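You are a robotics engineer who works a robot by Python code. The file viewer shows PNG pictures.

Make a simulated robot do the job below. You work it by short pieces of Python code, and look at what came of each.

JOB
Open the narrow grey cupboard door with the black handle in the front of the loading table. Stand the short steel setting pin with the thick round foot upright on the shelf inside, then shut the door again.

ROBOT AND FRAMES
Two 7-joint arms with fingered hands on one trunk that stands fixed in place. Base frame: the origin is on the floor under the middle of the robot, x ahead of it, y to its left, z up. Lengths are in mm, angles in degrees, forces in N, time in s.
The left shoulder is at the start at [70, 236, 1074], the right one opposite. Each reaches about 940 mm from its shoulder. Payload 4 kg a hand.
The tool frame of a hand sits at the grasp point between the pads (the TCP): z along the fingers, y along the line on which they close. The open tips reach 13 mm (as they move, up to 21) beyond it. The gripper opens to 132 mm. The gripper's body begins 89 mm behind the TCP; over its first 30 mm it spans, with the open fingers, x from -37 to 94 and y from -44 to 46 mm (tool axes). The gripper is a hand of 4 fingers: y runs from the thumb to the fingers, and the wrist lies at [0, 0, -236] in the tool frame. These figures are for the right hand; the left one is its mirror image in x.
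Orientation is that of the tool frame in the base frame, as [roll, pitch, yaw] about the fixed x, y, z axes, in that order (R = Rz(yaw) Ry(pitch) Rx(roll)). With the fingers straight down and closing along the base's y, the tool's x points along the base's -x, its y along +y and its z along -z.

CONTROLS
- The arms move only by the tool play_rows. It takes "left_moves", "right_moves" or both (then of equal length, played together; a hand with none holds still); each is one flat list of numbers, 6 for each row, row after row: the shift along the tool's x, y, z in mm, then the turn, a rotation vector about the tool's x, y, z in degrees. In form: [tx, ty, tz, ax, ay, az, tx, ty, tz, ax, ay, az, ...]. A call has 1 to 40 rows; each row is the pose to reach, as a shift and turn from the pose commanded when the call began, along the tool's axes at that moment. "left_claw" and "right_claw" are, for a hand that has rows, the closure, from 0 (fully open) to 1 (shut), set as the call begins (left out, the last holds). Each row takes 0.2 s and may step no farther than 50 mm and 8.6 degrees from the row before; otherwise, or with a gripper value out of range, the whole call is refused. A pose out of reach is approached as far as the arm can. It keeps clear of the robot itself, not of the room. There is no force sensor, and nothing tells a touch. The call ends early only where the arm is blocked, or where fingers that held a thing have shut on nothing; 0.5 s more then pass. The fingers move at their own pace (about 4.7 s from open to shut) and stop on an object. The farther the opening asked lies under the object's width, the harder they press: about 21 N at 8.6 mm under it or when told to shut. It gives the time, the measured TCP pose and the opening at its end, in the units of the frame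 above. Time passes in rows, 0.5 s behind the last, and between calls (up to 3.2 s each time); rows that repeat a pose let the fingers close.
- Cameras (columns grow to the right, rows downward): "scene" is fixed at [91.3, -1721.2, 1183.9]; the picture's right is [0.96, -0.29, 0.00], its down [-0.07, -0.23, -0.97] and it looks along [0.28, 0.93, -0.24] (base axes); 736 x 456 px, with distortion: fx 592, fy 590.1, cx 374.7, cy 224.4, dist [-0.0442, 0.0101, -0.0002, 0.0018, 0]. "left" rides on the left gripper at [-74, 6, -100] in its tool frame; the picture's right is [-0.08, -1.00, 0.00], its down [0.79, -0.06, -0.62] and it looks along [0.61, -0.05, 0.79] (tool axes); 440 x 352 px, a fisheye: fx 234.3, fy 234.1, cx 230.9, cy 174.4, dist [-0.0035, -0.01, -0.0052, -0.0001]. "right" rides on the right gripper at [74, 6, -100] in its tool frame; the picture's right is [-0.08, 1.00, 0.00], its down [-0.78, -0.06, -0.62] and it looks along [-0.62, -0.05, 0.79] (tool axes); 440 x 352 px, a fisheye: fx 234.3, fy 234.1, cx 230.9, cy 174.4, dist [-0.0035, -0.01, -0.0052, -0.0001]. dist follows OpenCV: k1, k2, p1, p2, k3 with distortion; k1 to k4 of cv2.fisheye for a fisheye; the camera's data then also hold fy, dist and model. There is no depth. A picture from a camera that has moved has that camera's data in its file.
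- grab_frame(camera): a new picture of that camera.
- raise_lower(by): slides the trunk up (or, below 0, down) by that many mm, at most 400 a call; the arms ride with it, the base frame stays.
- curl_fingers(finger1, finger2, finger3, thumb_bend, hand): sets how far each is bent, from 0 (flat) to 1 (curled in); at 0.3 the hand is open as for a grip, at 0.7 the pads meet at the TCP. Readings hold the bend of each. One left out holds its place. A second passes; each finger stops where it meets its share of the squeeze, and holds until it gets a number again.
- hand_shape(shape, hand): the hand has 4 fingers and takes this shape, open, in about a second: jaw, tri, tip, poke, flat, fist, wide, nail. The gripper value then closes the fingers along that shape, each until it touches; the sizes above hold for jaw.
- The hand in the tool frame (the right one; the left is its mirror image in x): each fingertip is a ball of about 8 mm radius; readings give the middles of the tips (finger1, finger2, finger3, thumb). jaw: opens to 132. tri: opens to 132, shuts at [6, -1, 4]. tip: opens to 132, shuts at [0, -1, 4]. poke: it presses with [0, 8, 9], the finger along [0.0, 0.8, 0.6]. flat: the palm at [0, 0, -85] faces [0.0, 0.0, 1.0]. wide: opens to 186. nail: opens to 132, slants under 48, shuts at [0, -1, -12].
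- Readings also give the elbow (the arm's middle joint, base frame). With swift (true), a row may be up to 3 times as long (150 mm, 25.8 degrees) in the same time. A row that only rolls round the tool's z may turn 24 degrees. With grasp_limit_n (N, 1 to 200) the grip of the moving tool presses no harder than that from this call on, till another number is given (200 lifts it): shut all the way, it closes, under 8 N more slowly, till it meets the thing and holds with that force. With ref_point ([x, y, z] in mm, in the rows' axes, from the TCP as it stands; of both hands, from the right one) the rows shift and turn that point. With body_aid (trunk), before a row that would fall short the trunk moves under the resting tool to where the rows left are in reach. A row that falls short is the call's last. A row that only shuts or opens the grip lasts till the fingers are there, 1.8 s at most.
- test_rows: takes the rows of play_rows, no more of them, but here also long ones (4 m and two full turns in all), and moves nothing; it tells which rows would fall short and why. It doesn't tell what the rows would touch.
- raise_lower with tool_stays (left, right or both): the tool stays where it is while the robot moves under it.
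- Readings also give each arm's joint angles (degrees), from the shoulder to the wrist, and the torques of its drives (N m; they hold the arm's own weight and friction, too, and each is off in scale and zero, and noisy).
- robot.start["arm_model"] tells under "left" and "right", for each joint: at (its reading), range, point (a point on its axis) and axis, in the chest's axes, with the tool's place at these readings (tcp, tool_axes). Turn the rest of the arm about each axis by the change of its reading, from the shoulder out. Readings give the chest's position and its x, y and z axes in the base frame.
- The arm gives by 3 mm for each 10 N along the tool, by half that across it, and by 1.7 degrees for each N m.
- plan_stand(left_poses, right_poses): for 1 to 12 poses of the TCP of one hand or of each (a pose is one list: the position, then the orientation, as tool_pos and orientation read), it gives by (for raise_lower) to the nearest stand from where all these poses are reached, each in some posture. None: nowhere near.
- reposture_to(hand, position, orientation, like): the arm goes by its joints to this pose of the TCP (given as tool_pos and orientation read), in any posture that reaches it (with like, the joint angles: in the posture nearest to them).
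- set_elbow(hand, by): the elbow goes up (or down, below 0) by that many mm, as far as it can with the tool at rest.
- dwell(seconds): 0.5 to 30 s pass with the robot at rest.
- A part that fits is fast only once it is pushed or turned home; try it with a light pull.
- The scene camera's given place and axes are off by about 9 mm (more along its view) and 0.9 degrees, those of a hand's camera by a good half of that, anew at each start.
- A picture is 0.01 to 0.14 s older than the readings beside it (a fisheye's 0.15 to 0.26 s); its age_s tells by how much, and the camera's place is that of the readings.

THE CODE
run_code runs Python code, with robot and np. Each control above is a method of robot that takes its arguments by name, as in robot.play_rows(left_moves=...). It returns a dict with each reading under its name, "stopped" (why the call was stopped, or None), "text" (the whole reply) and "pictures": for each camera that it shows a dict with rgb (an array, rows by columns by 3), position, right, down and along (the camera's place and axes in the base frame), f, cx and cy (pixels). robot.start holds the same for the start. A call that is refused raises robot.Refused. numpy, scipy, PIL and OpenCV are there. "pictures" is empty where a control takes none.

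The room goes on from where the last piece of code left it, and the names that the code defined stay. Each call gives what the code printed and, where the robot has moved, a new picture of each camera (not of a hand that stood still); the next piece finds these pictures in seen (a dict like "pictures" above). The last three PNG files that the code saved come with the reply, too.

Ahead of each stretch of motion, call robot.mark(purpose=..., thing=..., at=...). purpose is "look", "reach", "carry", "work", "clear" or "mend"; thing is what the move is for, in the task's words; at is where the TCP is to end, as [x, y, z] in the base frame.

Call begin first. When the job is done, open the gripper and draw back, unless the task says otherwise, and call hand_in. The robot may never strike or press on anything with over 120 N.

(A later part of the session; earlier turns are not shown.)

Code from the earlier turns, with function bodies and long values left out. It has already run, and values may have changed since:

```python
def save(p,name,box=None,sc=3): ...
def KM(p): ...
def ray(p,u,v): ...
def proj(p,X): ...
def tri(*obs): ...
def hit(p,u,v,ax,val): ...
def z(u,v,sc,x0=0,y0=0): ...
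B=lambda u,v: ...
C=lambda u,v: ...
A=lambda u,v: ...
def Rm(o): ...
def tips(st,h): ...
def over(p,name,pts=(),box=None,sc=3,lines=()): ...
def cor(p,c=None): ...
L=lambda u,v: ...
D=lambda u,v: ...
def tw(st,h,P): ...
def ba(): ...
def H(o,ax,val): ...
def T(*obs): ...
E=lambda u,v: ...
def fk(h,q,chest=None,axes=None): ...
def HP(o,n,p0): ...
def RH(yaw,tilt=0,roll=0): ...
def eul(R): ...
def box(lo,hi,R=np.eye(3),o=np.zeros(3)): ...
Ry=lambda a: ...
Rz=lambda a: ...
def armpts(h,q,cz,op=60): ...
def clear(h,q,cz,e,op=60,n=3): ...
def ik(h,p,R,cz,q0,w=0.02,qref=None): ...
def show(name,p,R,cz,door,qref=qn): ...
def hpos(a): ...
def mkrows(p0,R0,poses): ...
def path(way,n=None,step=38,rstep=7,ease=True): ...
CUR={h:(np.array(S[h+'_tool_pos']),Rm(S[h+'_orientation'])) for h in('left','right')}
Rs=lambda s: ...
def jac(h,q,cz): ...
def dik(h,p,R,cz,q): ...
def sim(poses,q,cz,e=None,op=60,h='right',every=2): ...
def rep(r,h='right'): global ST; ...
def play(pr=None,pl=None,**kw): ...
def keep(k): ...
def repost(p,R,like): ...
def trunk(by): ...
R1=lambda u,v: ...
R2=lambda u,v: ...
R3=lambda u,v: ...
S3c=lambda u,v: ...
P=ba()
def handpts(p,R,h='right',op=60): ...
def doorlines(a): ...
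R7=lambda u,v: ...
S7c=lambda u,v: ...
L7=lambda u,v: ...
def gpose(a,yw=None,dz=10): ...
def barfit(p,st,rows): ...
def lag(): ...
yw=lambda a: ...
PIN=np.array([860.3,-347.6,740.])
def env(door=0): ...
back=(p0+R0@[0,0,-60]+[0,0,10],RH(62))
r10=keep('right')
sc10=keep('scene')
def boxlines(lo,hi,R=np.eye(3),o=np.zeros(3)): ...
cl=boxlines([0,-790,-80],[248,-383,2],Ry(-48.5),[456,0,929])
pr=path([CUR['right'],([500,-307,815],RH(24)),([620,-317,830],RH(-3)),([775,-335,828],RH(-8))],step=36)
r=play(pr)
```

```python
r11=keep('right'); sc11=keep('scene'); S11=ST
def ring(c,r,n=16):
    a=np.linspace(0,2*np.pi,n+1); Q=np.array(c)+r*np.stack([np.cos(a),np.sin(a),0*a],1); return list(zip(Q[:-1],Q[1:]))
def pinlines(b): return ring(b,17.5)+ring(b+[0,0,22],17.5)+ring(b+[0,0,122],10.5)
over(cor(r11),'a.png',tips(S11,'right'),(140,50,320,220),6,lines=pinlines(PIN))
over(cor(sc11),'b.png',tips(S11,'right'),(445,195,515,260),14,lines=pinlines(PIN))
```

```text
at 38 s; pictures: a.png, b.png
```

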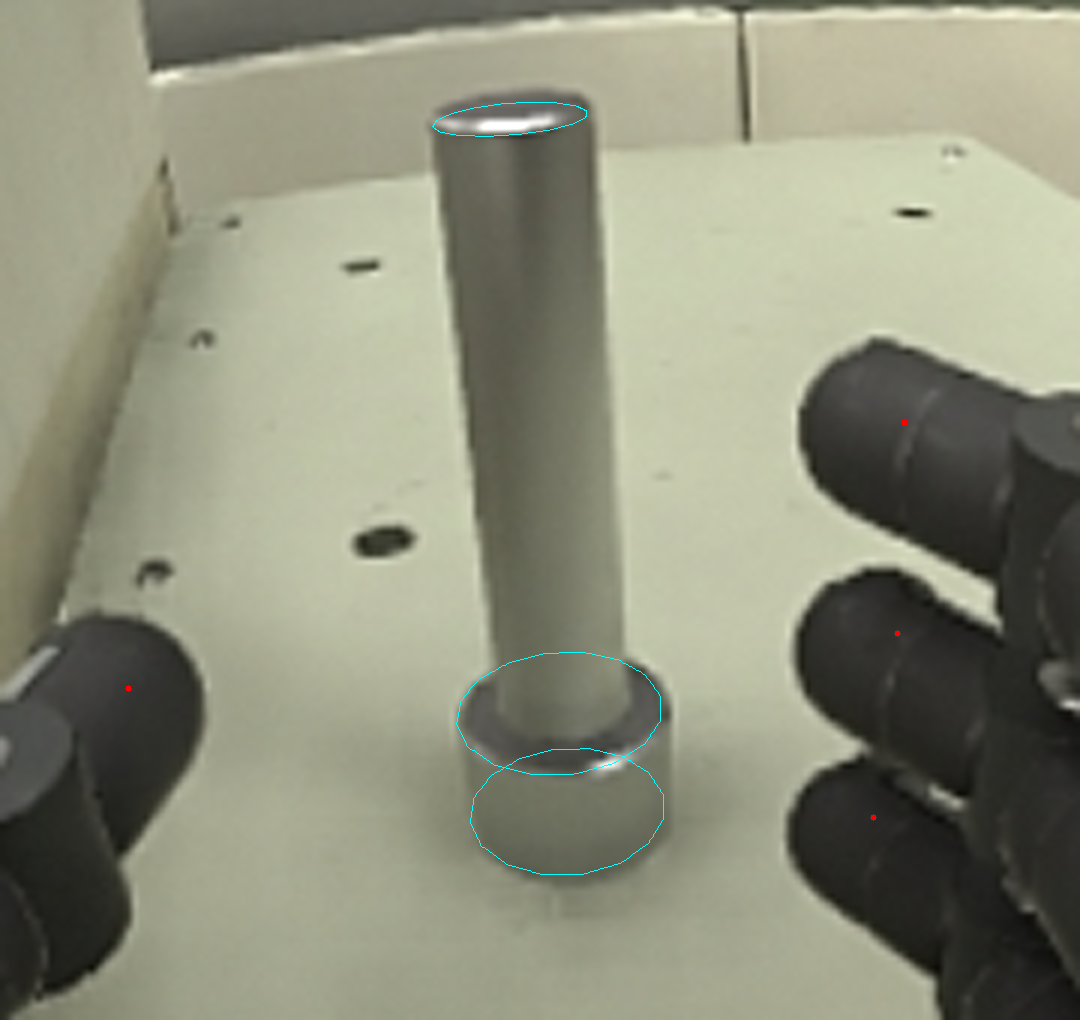

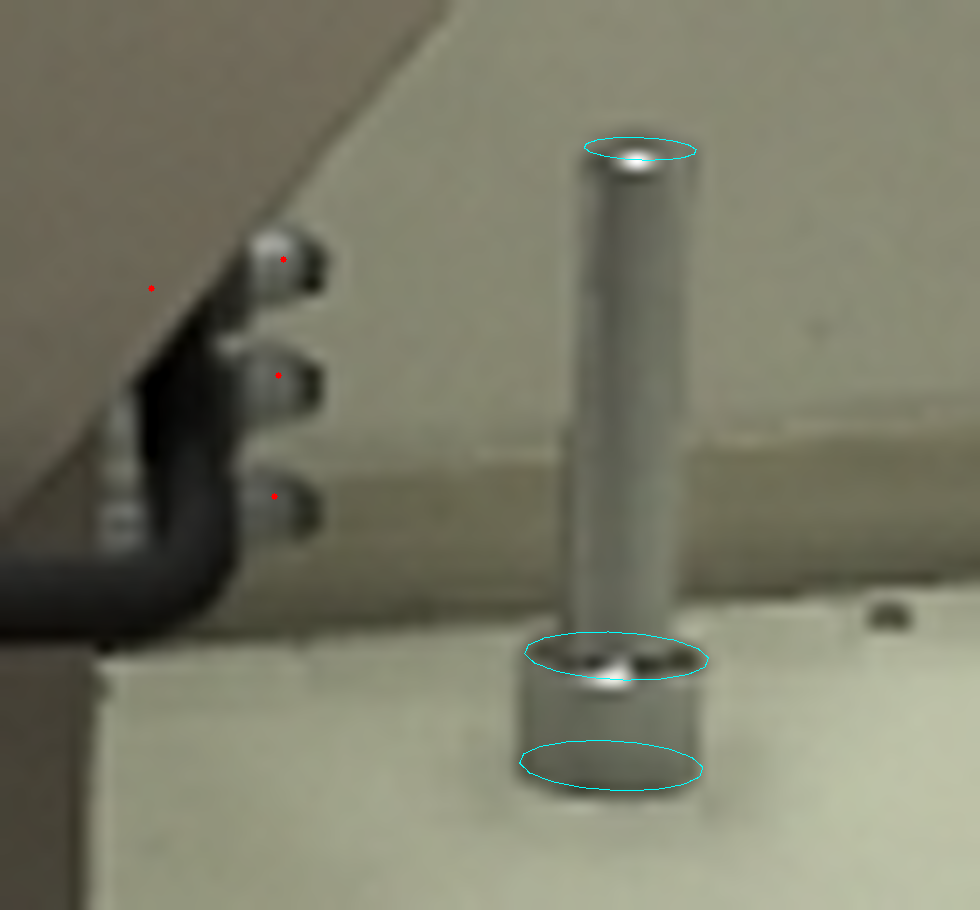

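```python
PIN=np.array([858.8,-348,740.])
g=(PIN+[0,0,85]-RH(-8)@[0,-1,2.5]+[0.6,0,0],RH(-8)); print(g[0])
r=play(path([CUR['right'],g],n=5),right_claw=.68)
```

```text
[ 856.8 -348.6  825. ]
stopped None t 39.3 pos [855.7, -349.8, 825.4] z [0.99, -0.139, 0.003] x [-0.003, 0.0, 1.0] w 41.0
 q [31.5, 20.0, -25.3, 59.9, 18.7, -3.6, 119.6] tq [20.41, 3.48, 3.71, 8.47, 0.86, 0.94, -0.02] elb [264.9, -341.2, 879.4] chest [4.3, 0.8, 1143.0] left [429.1, 202.0, 1130.0]
 tips [[23.2, 29.0, 4.8], [0.3, 29.0, 5.4], [-23.4, 29.4, 4.7], [-0.2, -30.0, 4.5]] [0.57, 0.57, 0.57, 0.58]
at 39 s; pictures: scene, right
```

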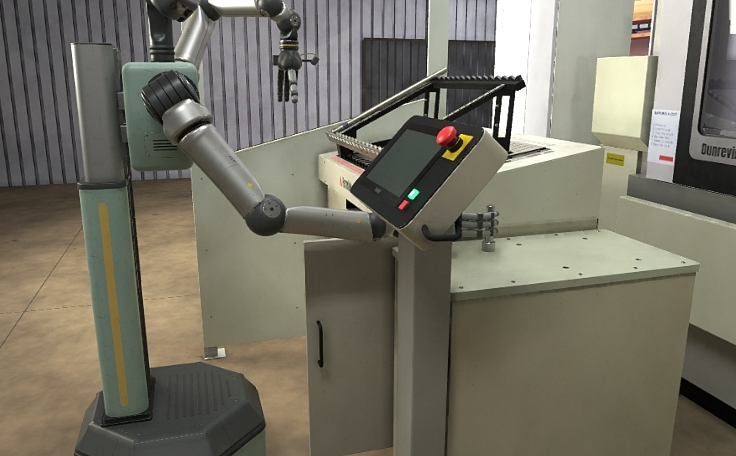

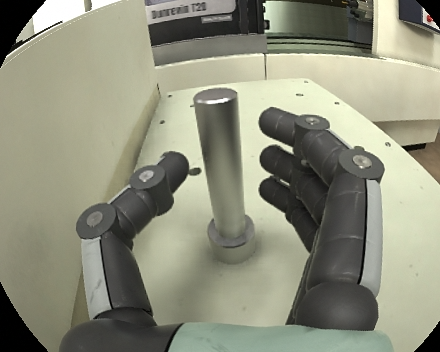

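```python
r12=keep('right'); sc12=keep('scene'); S12=ST
def pinlines(b): return ring(b,18)+ring(b+[0,0,23],18)+ring(b+[0,0,123],11)
over(cor(r12),'a.png',tips(S12,'right'),(130,70,320,280),5,lines=pinlines(PIN))
over(cor(sc12),'b.png',tips(S12,'right'),(445,195,515,260),14,lines=pinlines(PIN))
print('pin in tool',Rm(ST['right_orientation']).T@(PIN-ST['right_tool_pos']))
```

```text
pin in tool [-85.4  -2.2   2.5]
at 39 s; pictures: a.png, b.png
```

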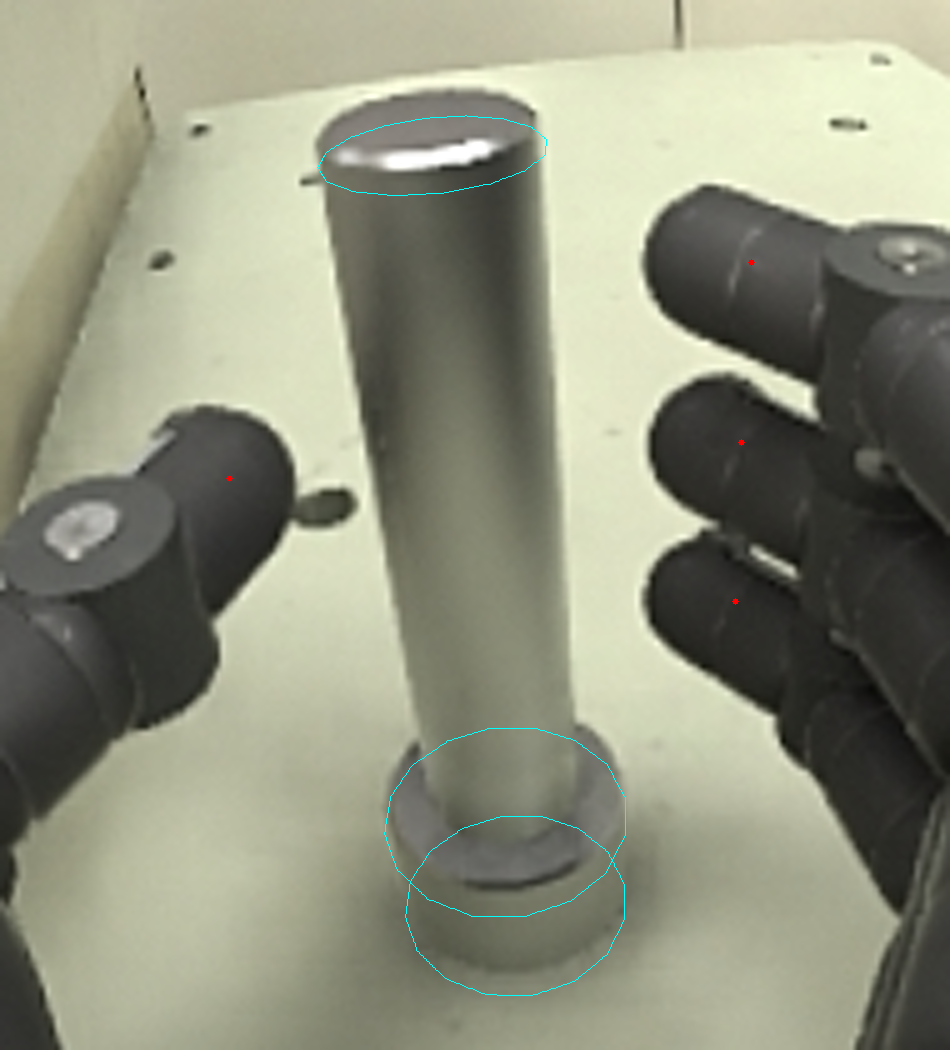

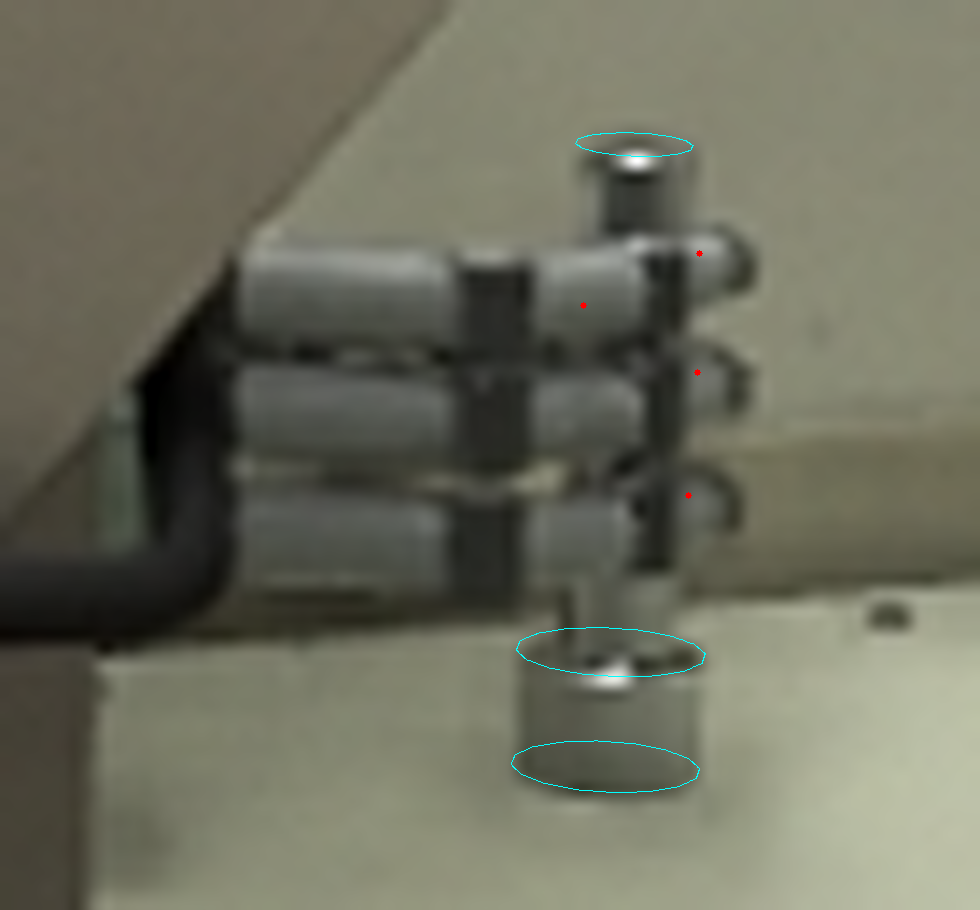

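```python
r=play([CUR['right']],right_claw=1.0,grasp_limit_n=16)
```

```text
stopped None t 41.2 pos [857.4, -349.4, 823.6] z [0.99, -0.139, 0.003] x [-0.003, -0.0, 1.0] w 17.6
 q [31.6, 20.0, -25.3, 59.8, 18.7, -3.6, 119.6] tq [19.69, 3.85, 3.27, 8.05, 0.96, 0.93, 0.02] elb [269.6, -341.2, 877.2] chest [4.4, 0.7, 1143.0] left [429.2, 202.0, 1129.9]
 tips [[22.7, 15.5, 5.0], [-0.2, 16.5, 5.6], [-23.0, 15.3, 4.7], [0.8, -18.4, 3.0]] [0.65, 0.66, 0.65, 0.64]
at 41 s; pictures: scene, right
```

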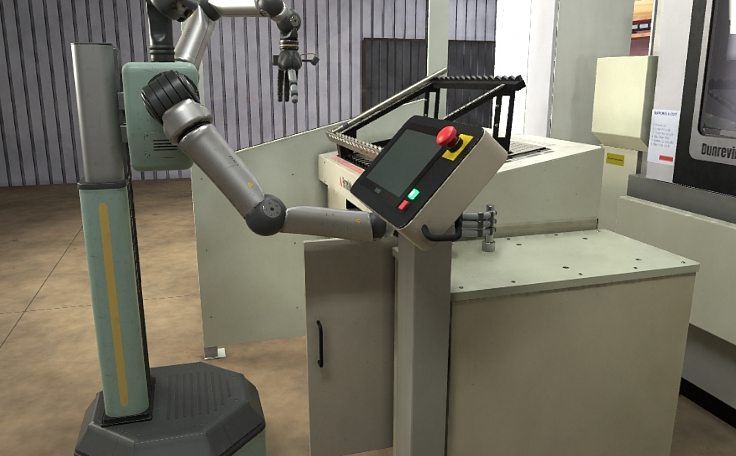

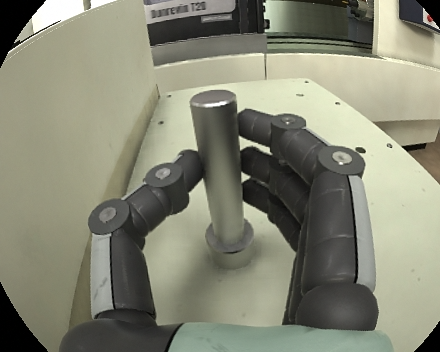

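```python
r13=keep('right'); sc13=keep('scene'); S13=ST
CUR['right']=(np.array([856.7,-349.3,824.5]),RH(-8))
robot.mark(purpose='carry',thing='steel setting pin (to the shelf in the cupboard)',at=[740,-100,530])
r=play([([856.7,-349.3,829],RH(-8)),([854,-349,838],RH(-8)),([846,-347.5,846],RH(-8)),([838,-346,850],RH(-8))])
pr=path([CUR['right'],([700,-322,858],RH(-6)),([585,-295,875],RH(-4)),([540,-205,895],RH(0)),([540,-115,865],RH(0)),([545,-95,780],RH(-3))],step=34)
q=sim(pr,ST['right_joint angles'],1144,env(87),20,every=2)
print(robot.test_rows(right_moves=mkrows(*CUR['right'],pr))['text'])
```

```text
stopped None t 42.9 pos [837.2, -345.6, 850.0] z [0.99, -0.141, 0.002] x [-0.002, -0.0, 1.0] w 17.6
 q [28.0, 23.4, -25.7, 70.4, 19.6, -10.2, 119.7] tq [23.22, 4.47, 5.72, 10.65, 1.7, 2.06, 0.03] elb [245.6, -361.2, 870.4] chest [5.1, -0.4, 1143.6] left [429.5, 201.5, 1129.9]
 tips [[22.7, 15.5, 5.0], [-0.2, 16.5, 5.6], [-23.0, 15.3, 4.7], [0.8, -18.4, 3.0]] [0.65, 0.65, 0.65, 0.64]
0 [ 827.3 -343.7  850.5] [ 26.4  24.  -25.7  72.7  20.  -11.  119.6] 0.2 [ 241.3 -364.3  867.6] [(41, 'console', 'wrist'), (43, 'beam', 'hand')]
2 [ 775.2 -333.2  853.1] [ 17.7  27.6 -25.1  85.9  22.7 -15.2 118.5] 0.1 [ 194.9 -385.   853.9] [(37, 'beam', 'hand'), (37, 'top', 'hand')]
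4 [ 711.7 -323.3  857.1] [  7.6  31.8 -24.3  99.5  26.6 -18.3 117. ] 0.1 [ 140.9 -407.6  848.7] [(30, 'beam', 'hand'), (30, 'top', 'hand')]
6 [ 645.4 -316.3  863.3] [ -3.   36.1 -23.2 111.8  31.  -19.5 115.1] 0.1 [  86.1 -430.2  855.1] [(24, 'beam', 'hand'), (25, 'top', 'hand')]
8 [ 587.5 -296.8  874.3] [-11.9  37.9 -23.4 122.3  36.2 -19.9 110.5] 0.1 [  42.6 -439.3  862.7] [(38, 'console', 'hand'), (44, 'beam', 'hand')]
10 [ 551.3 -248.4  889.7] [-15.1  35.  -27.4 129.9  39.6 -20.3 101.6] 0.2 [  23.  -423.   854.3] [(59, 'door', 'hand'), (62, 'beam', 'hand')]
12 [ 537.7 -181.4  894. ] [-13.5  25.7 -34.9 131.4  42.7 -19.3  89.1] 0.0 [  22.7 -370.3  826.4] [(66, 'door', 'hand'), (75, 'beam', 'hand')]
14 [ 539.3 -121.2  871.4] [-11.4  16.3 -41.3 125.   45.3 -14.2  82.1] 0.1 [  28.2 -313.2  807.1] [(73, 'beam', 'hand'), (74, 'top', 'hand')]
16 [543.3 -97.5 816.3] [-11.1  11.6 -43.4 113.8  46.7  -5.8  84.8] 0.1 [  28.4 -284.6  801.7] [(68, 'door', 'hand'), (69, 'beam', 'hand')]
18 [545. -95. 780.] [-10.9   9.9 -43.3 106.7  47.2  -1.1  88.3] 0.0 [  29.2 -274.4  800.3] [(67, 'beam', 'hand'), (68, 'door', 'hand')]
every row is in reach
right fingertips at the last pose, as now bent (base frame): [[549.0, -110.0, 804.0], [549.0, -110.0, 781.0], [549.0, -110.0, 758.0], [549.0, -76.0, 781.0]]
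at 43 s; pictures: scene, right
```

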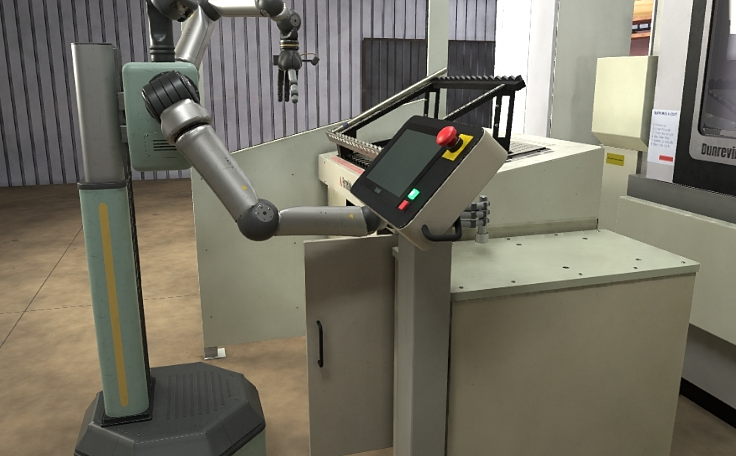

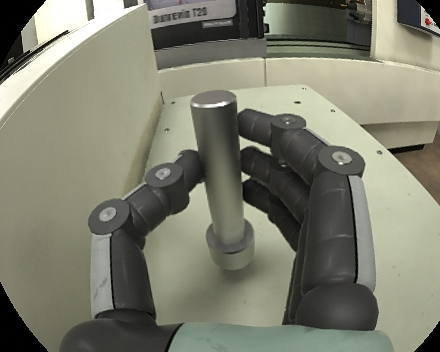

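```python
r14=keep('right'); S14=ST
r=play(pr)
```

```text
stopped None t 47.7 pos [544.6, -91.6, 780.2] z [0.999, -0.049, -0.003] x [0.003, 0.0, 1.0] w 17.3
 q [-10.4, 10.1, -43.9, 106.8, 47.6, -1.6, 88.2] tq [7.8, -4.18, -0.06, 11.8, -0.26, 2.34, 0.06] elb [27.7, -276.1, 798.3] chest [2.4, 0.8, 1143.5] left [429.5, 202.1, 1130.5]
 tips [[22.7, 15.5, 5.0], [-0.2, 16.5, 5.6], [-23.0, 15.3, 4.7], [0.8, -18.4, 3.0]] [0.65, 0.65, 0.65, 0.64]
at 48 s; pictures: scene, right
```

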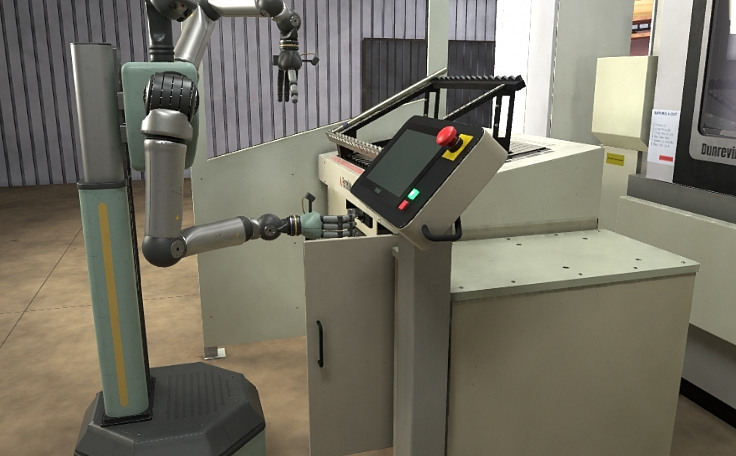

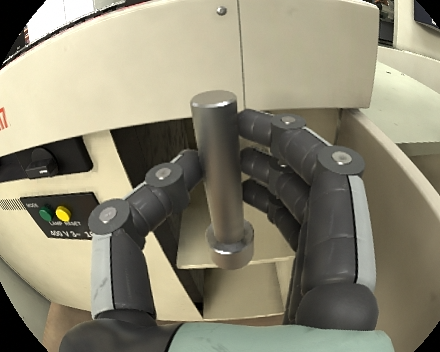

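```python
r15=keep('right'); sc15=keep('scene'); S15=ST
def gam(p,g=.6):
    q=dict(p); q['rgb']=((p['rgb']/255.)**g*255).astype(np.uint8); return q
over(cor(gam(r15,.7)),'a.png',box=(90,90,390,340),sc=4)
```

```text
at 48 s; pictures: a.png
```

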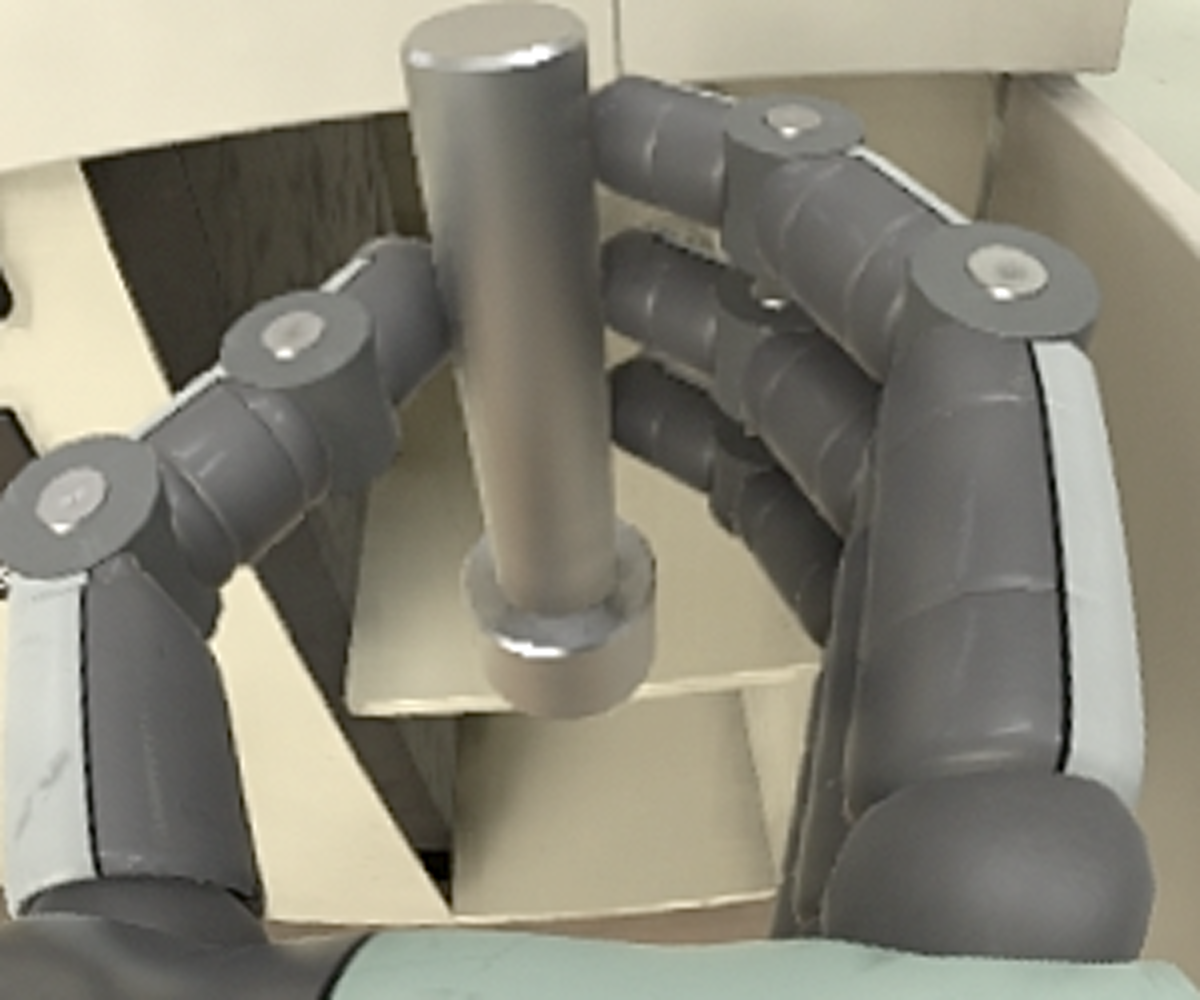

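```python
R15=lambda u,v:(r15,*z(u,v,4,90,90))
print('jamb',[H(R15(*q),0,665) for q in[(80,162),(250,567),(450,912)]])
print('shelf corner',[H(R15(349,701),0,x) for x in(665,675,690)],H(R15(349,701),1,25))
print('shelf edge',[H(R15(815,664),0,x) for x in(665,675,690)])
print('floor',H(R15(455,915),0,668),H(R15(775,893),0,668))
print('right jamb',H(R15(995,130),0,660))
for zz in(480,500): print('left edge',H(R15(349,701),2,zz),H(R15(368,490),2,zz))
```

```text
jamb [array([665. ,  38.1, 757.6]), array([665. ,  38.1, 578.3]), array([665. ,  36.5, 116.1])]
shelf corner [array([665. ,  23.9, 471.6]), array([675. ,  29.3, 454.3]), array([690. ,  37.3, 428.4])] [667.1  25.  468. ]
shelf edge [array([ 665. , -197. ,  472.3]), array([ 675. , -201.6,  455. ]), array([ 690. , -208.5,  429.1])]
floor [668.   35.8  96.9] [ 668.  -223.5   84.8]
right jamb [ 660.  -218.3  745. ]
left edge [660.2  21.3 480. ] [795.7  24.7 480. ]
left edge [648.6  15.1 500. ] [776.9  18.3 500. ]
at 48 s; pictures: none, as the robot has not moved
```

```python
r=trunk(-220)
```

```text
stopped None t 51.0 pos [544.8, -91.4, 561.0] z [0.999, -0.049, -0.002] x [0.002, 0.0, 1.0] w 17.3
 q [-10.4, 10.1, -43.9, 106.8, 47.6, -1.6, 88.2] tq [7.06, -5.06, 0.11, 11.45, -0.21, 2.36, 0.02] elb [29.1, -276.1, 583.3] chest [2.5, 0.8, 924.3] left [428.5, 203.2, 910.9]
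 tips [[22.7, 15.5, 5.0], [-0.2, 16.5, 5.6], [-23.0, 15.3, 4.7], [0.8, -18.4, 3.0]] [0.65, 0.65, 0.65, 0.64]
at 51 s; pictures: scene, right, left
```

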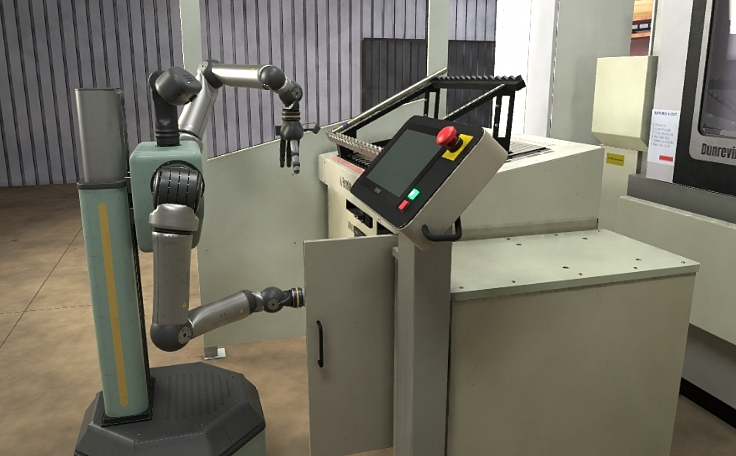

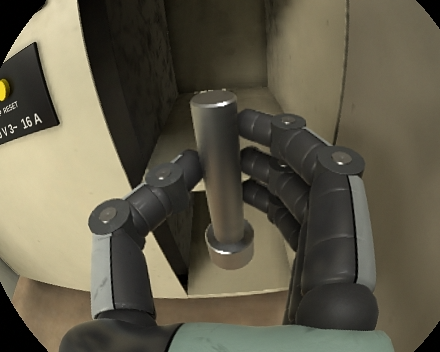

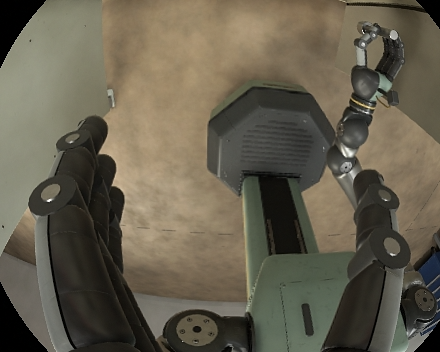

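```python
r16=keep('right'); sc16=keep('scene'); S16=ST
over(cor(gam(r16,.8)),'a.png',sc=3)
over(cor(gam(r16,.8)),'b.png',box=(100,30,380,200),sc=5)
```

```text
at 51 s; pictures: a.png, b.png
```

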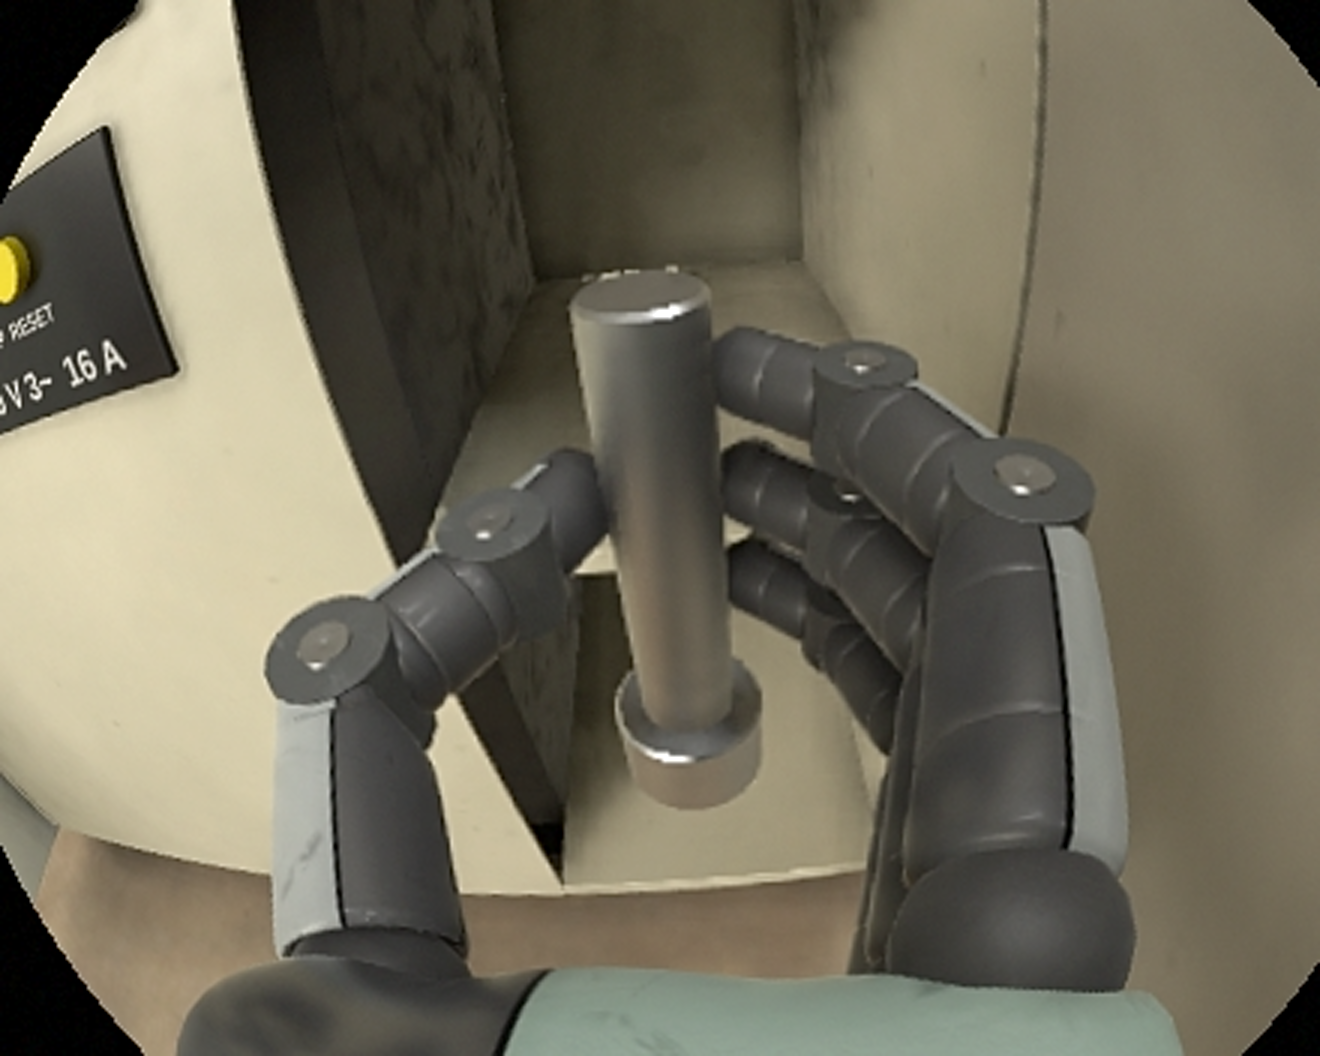

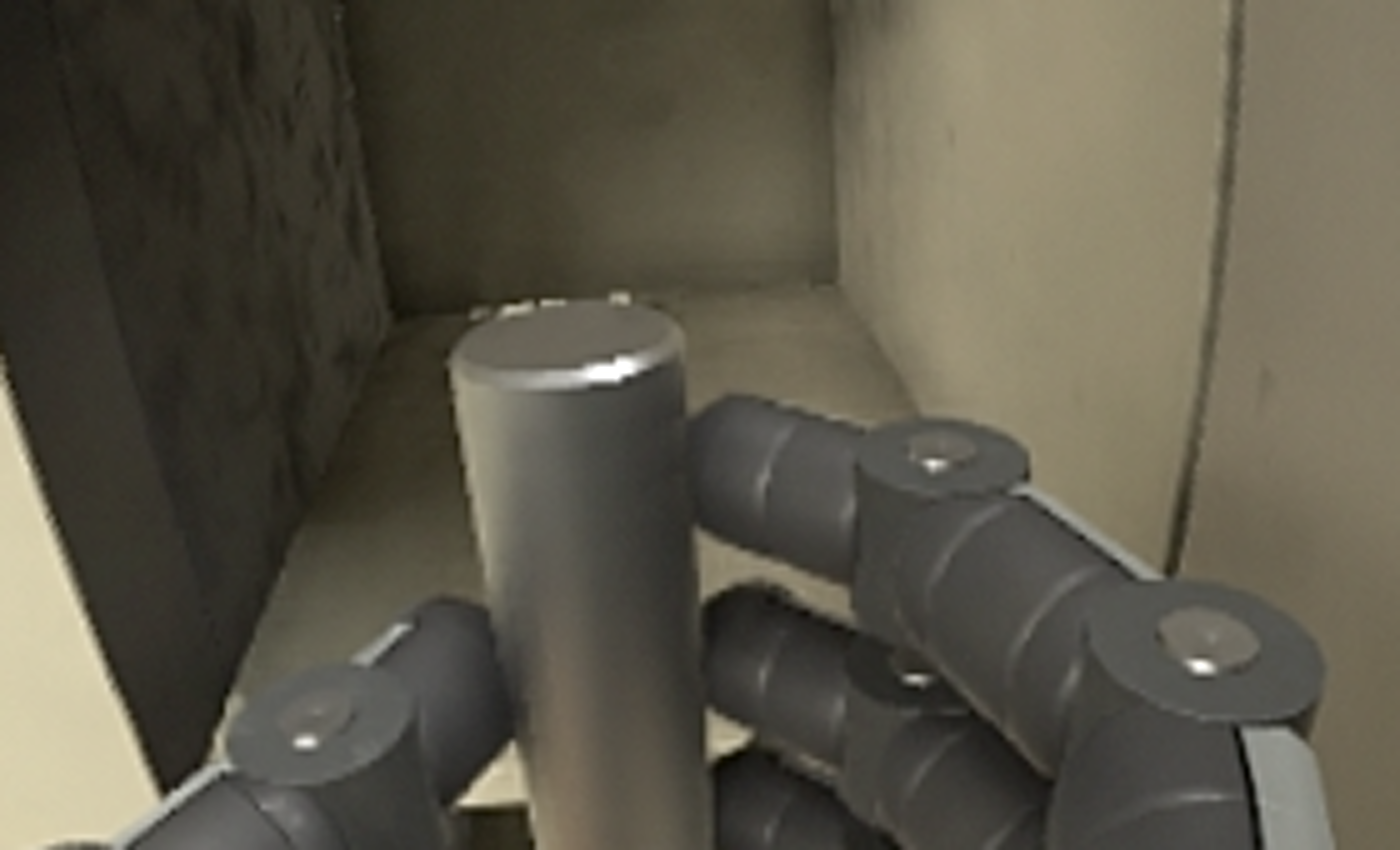

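```python
R16=lambda u,v:(r16,*z(u,v,5,100,30))
for nm,p,u,vs in(('r15',r15,190,range(260,272)),('r15',r15,207,range(259,272)),('r15',r15,265,range(254,266)),('r16',r16,201,range(176,196))):
    print(nm,u,list(zip(vs,p['rgb'][vs,u-1:u+2].mean((1,2)).round().astype(int).tolist())))
for zz in(430,440,450,460,470):
    print(zz,'front bottom x',H(R15(480,712),2,zz)[0].round(1),H(R16(500,806),2,zz)[0].round(1),'left y',[H(o,2,zz)[1].round(1) for o in(R15(349,690),R15(368,490),R16(232,690),R16(300,525),R16(390,322))],'back x',H(R15(680,232),2,zz)[0].round(),H(R16(700,293),2,zz)[0].round(),'right y',H(R16(836,285),2,zz)[1].round())
print('plate',H((r16,*z(177,373,3)),0,663.3),P['plate_br'])
over(cor(gam(r16,1.3)),'a.png',box=(180,160,270,200),sc=14)
over(cor(gam(r15,1.3)),'b.png',box=(170,240,300,280),sc=10)
```

```text
r15 190 [(260, 157), (261, 158), (262, 157), (263, 156), (264, 168), (265, 228), (266, 205), (267, 219), (268, 118), (269, 49), (270, 36), (271, 40)]
r15 207 [(259, 157), (260, 159), (261, 157), (262, 156), (263, 155), (264, 198), (265, 204), (266, 201), (267, 143), (268, 20), (269, 25), (270, 32), (271, 30)]
r15 265 [(254, 139), (255, 139), (256, 139), (257, 137), (258, 139), (259, 163), (260, 176), (261, 167), (262, 161), (263, 121), (264, 128), (265, 128)]
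r16 201 [(176, 23), (177, 26), (178, 59), (179, 93), (180, 120), (181, 138), (182, 156), (183, 165), (184, 166), (185, 157), (186, 163), (187, 165), (188, 169), (189, 167), (190, 116), (191, 49), (192, 20), (193, 26), (194, 28), (195, 28)]
430 front bottom x 679.8 671.5 left y [np.float64(37.4), np.float64(40.7), np.float64(40.6), np.float64(40.2), np.float64(41.3)] back x 1112.0 1092.0 right y -218.0
440 front bottom x 674.2 660.4 left y [np.float64(34.3), np.float64(37.5), np.float64(34.0), np.float64(33.6), np.float64(34.7)] back x 1096.0 1061.0 right y -212.0
450 front bottom x 668.7 649.2 left y [np.float64(31.2), np.float64(34.3), np.float64(27.4), np.float64(27.0), np.float64(28.0)] back x 1080.0 1029.0 right y -207.0
460 front bottom x 663.1 638.1 left y [np.float64(28.1), np.float64(31.1), np.float64(20.8), np.float64(20.4), np.float64(21.3)] back x 1064.0 998.0 right y -201.0
470 front bottom x 657.5 626.9 left y [np.float64(25.0), np.float64(27.9), np.float64(14.1), np.float64(13.8), np.float64(14.7)] back x 1049.0 966.0 right y -195.0
plate [663.3 106.6 559.6] [663.3 104.2 561.2]
at 51 s; pictures: a.png, b.png
```

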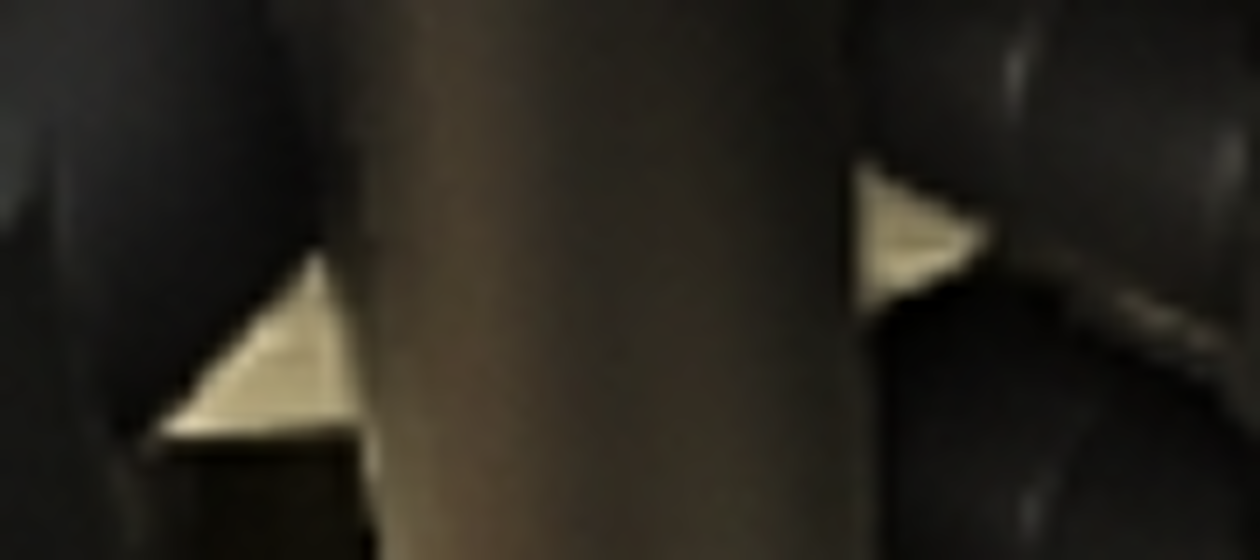

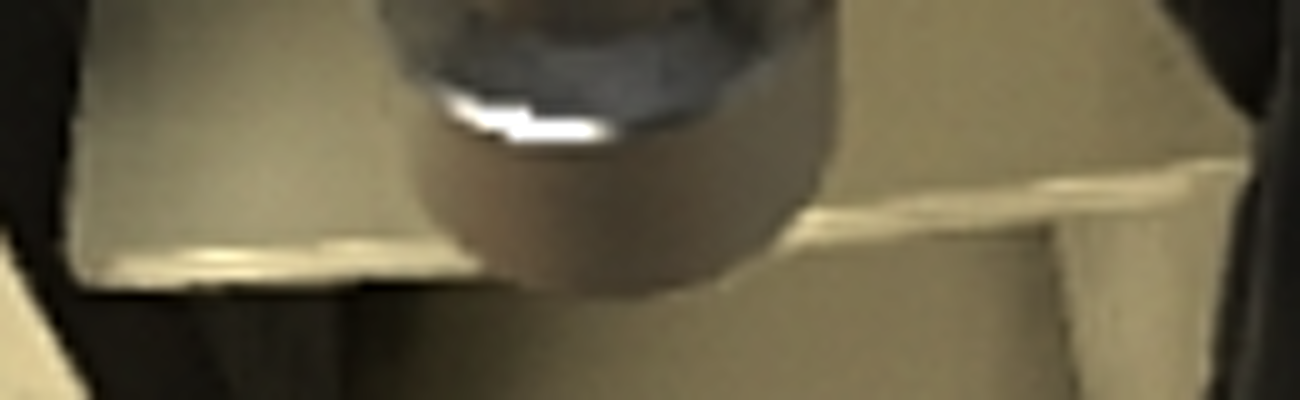

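```python
_env2=env
def env(door=0):
    e=_env2(door); e['front']=box([663,35,100],[1300,700,780]); e['wallR']=box([655,-246,100],[1300,-217,780]); e['shelf']=box([686,-220,413],[1110,37,429]); e['knob']=box([625,70,560],[665,300,770]); return e
CUR['right']=(np.array([544.8,-91.5,560.8]),RH(-2.8))
pr=path([CUR['right'],([680,-90,552],RH(-4)),([745,-90,542],RH(-5)),([770,-90,528],RH(-5))],step=30)
q=sim(pr,ST['right_joint angles'],924,env(87),20,every=3)
t=robot.test_rows(right_moves=mkrows(*CUR['right'],pr+[([770,-90,505],RH(-5))]))['text']; print(t)
if 'every row' in t:
    robot.mark(purpose='carry',thing='steel setting pin (onto the shelf in the cupboard)',at=[770,-90,513])
    r=play(pr)
```

```text
0 [554.6 -91.4 560. ] [ -9.3   9.5 -43.5 105.3  47.2  -1.7  88.8] 0.1 [  39.  -271.6  578.9] [(72, 'door', 'hand'), (98, 'handle', 'hand')]
3 [630.6 -90.3 554.6] [  0.5   5.5 -39.7  93.9  43.3  -3.7  92.8] 0.0 [  99.7 -249.   576.8] [(77, 'door', 'hand'), (85, 'front', 'hand')]
6 [716.7 -90.  549.4] [ 12.4   0.5 -35.7  77.4  39.2  -2.7  97.6] 0.0 [ 171.7 -220.2  590.3] [(65, 'door', 'fore'), (69, 'front', 'hand')]
9 [770. -90. 528.] [ 21.1  -3.9 -32.7  60.   36.6   3.2 102.6] 0.0 [ 221.5 -195.2  611.6] [(42, 'shelf', 'hand'), (48, 'door', 'fore')]
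every row is in reach
right fingertips at the last pose, as now bent (base frame): [[774.0, -107.0, 528.0], [774.0, -107.0, 505.0], [774.0, -107.0, 482.0], [775.0, -73.0, 505.0]]
stopped None t 53.5 pos [770.9, -90.8, 529.5] z [0.996, -0.092, -0.001] x [0.002, 0.003, 1.0] w 17.3
 q [21.2, -4.0, -32.3, 60.4, 36.6, 3.0, 101.9] tq [19.29, -6.62, 0.0, 12.03, 0.61, 2.16, -0.01] elb [220.7, -196.2, 611.5] chest [2.9, 0.8, 924.7] left [428.5, 203.4, 910.4]
 tips [[22.7, 15.5, 5.0], [-0.2, 16.5, 5.6], [-23.0, 15.3, 4.7], [0.8, -18.4, 3.0]] [0.65, 0.65, 0.65, 0.64]
at 53 s; pictures: scene, right
```

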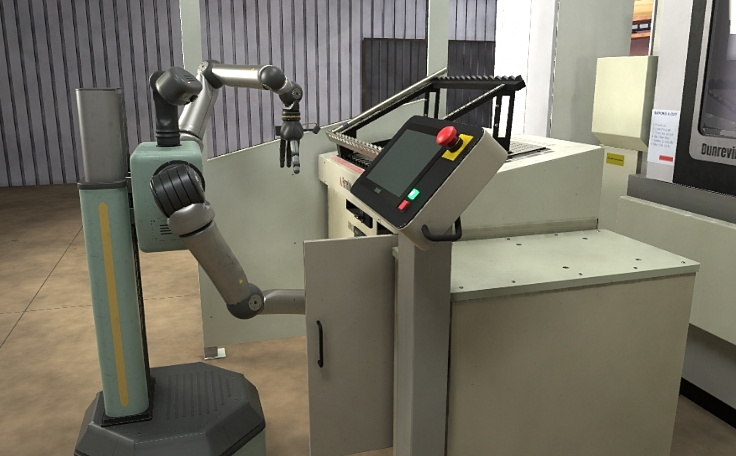

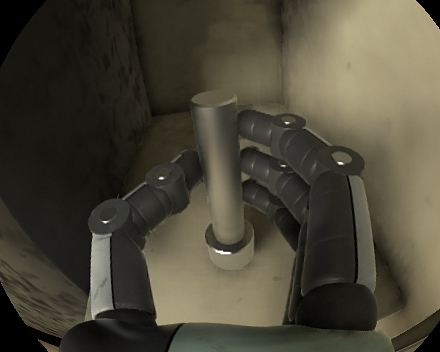

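```python
r17=keep('right'); S17=ST
over(cor(gam(r17,.55)),'a.png',sc=3,lines=boxlines([688,-218,428],[1100,40,428]))
```

```text
at 53 s; pictures: a.png
```

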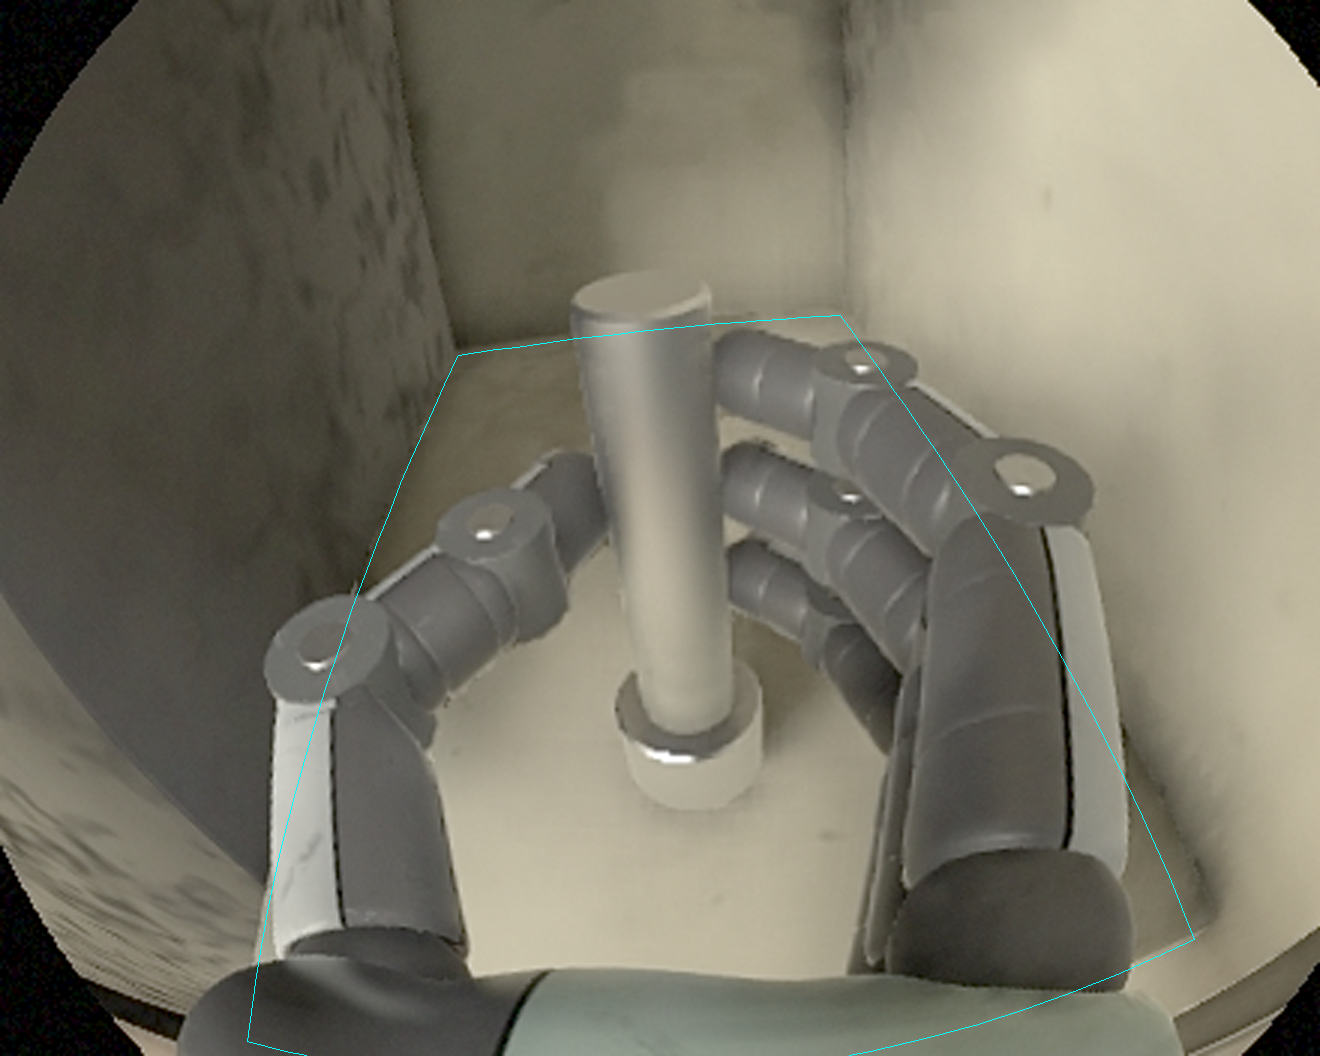

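```python
t6=ST['right_joint torques'][5]
r=play([([770,-90,zz],RH(-5)) for zz in(522,517,514,512)])
zz=512
while ST['right_joint torques'][5]>t6-0.7 and zz>503 and not ST['stopped']:
    zz-=3; r=play([([770,-90,zz],RH(-5))])
print(zz)
```

```text
stopped None t 54.4 pos [771.9, -91.2, 519.1] z [0.996, -0.092, 0.009] x [-0.008, 0.003, 1.0] w 17.2
 q [21.9, -4.9, -31.7, 56.6, 36.4, 6.0, 103.1] tq [13.31, -6.04, 0.45, 5.4, -0.25, -0.42, 0.06] elb [223.0, -186.4, 612.8] chest [1.8, 2.1, 922.9] left [428.3, 203.3, 910.5]
 tips [[22.7, 15.5, 5.0], [-0.2, 16.5, 5.6], [-23.0, 15.3, 4.7], [0.8, -18.4, 3.0]] [0.65, 0.65, 0.66, 0.64]
512
at 54 s; pictures: scene, right
```

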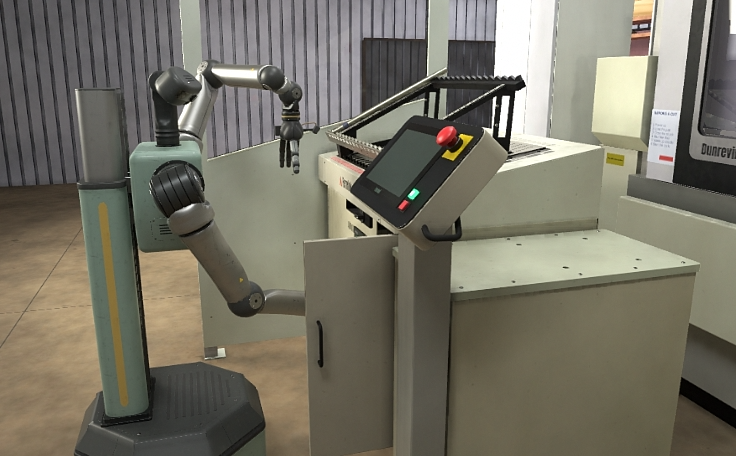

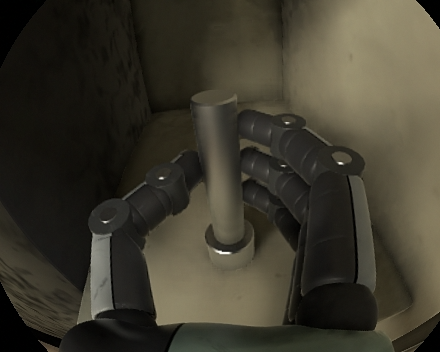

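```python
robot.mark(purpose='clear',thing='steel setting pin',at=[590,-85,550])
r=play([CUR['right']],right_claw=.6)
if r['right_gripper_width']>42:
    pr=path([CUR['right'],([720,-86,518],RH(-5)),([590,-85,550],RH(0))],step=32)
    r=play(pr)
```

```text
stopped None t 56.0 pos [771.8, -92.5, 512.2] z [0.996, -0.091, -0.001] x [0.002, 0.003, 1.0] w 51.8
 q [21.9, -5.0, -31.5, 55.9, 36.3, 6.1, 103.2] tq [16.71, -6.5, -0.14, 8.71, 0.42, 1.08, -0.03] elb [223.0, -186.4, 612.8] chest [3.2, 1.1, 925.3] left [430.3, 201.8, 909.5]
 tips [[22.3, 32.9, 5.1], [-0.4, 34.4, 5.1], [-22.9, 33.7, 5.6], [-0.3, -35.3, 3.4]] [0.54, 0.54, 0.54, 0.55]
stopped None t 58.1 pos [589.4, -85.0, 551.8] z [1.0, -0.003, 0.002] x [-0.002, -0.0, 1.0] w 52.0
 q [-4.5, 9.5, -42.0, 99.8, 42.9, -2.5, 92.9] tq [7.43, -4.74, 0.13, 9.31, -0.05, 1.06, -0.06] elb [67.0, -273.5, 576.5] chest [1.8, 0.3, 924.6] left [430.3, 201.6, 909.4]
 tips [[22.3, 32.9, 5.1], [-0.4, 34.4, 5.1], [-22.9, 33.7, 5.6], [-0.3, -35.3, 3.4]] [0.54, 0.54, 0.54, 0.54]
at 58 s; pictures: scene, right
```

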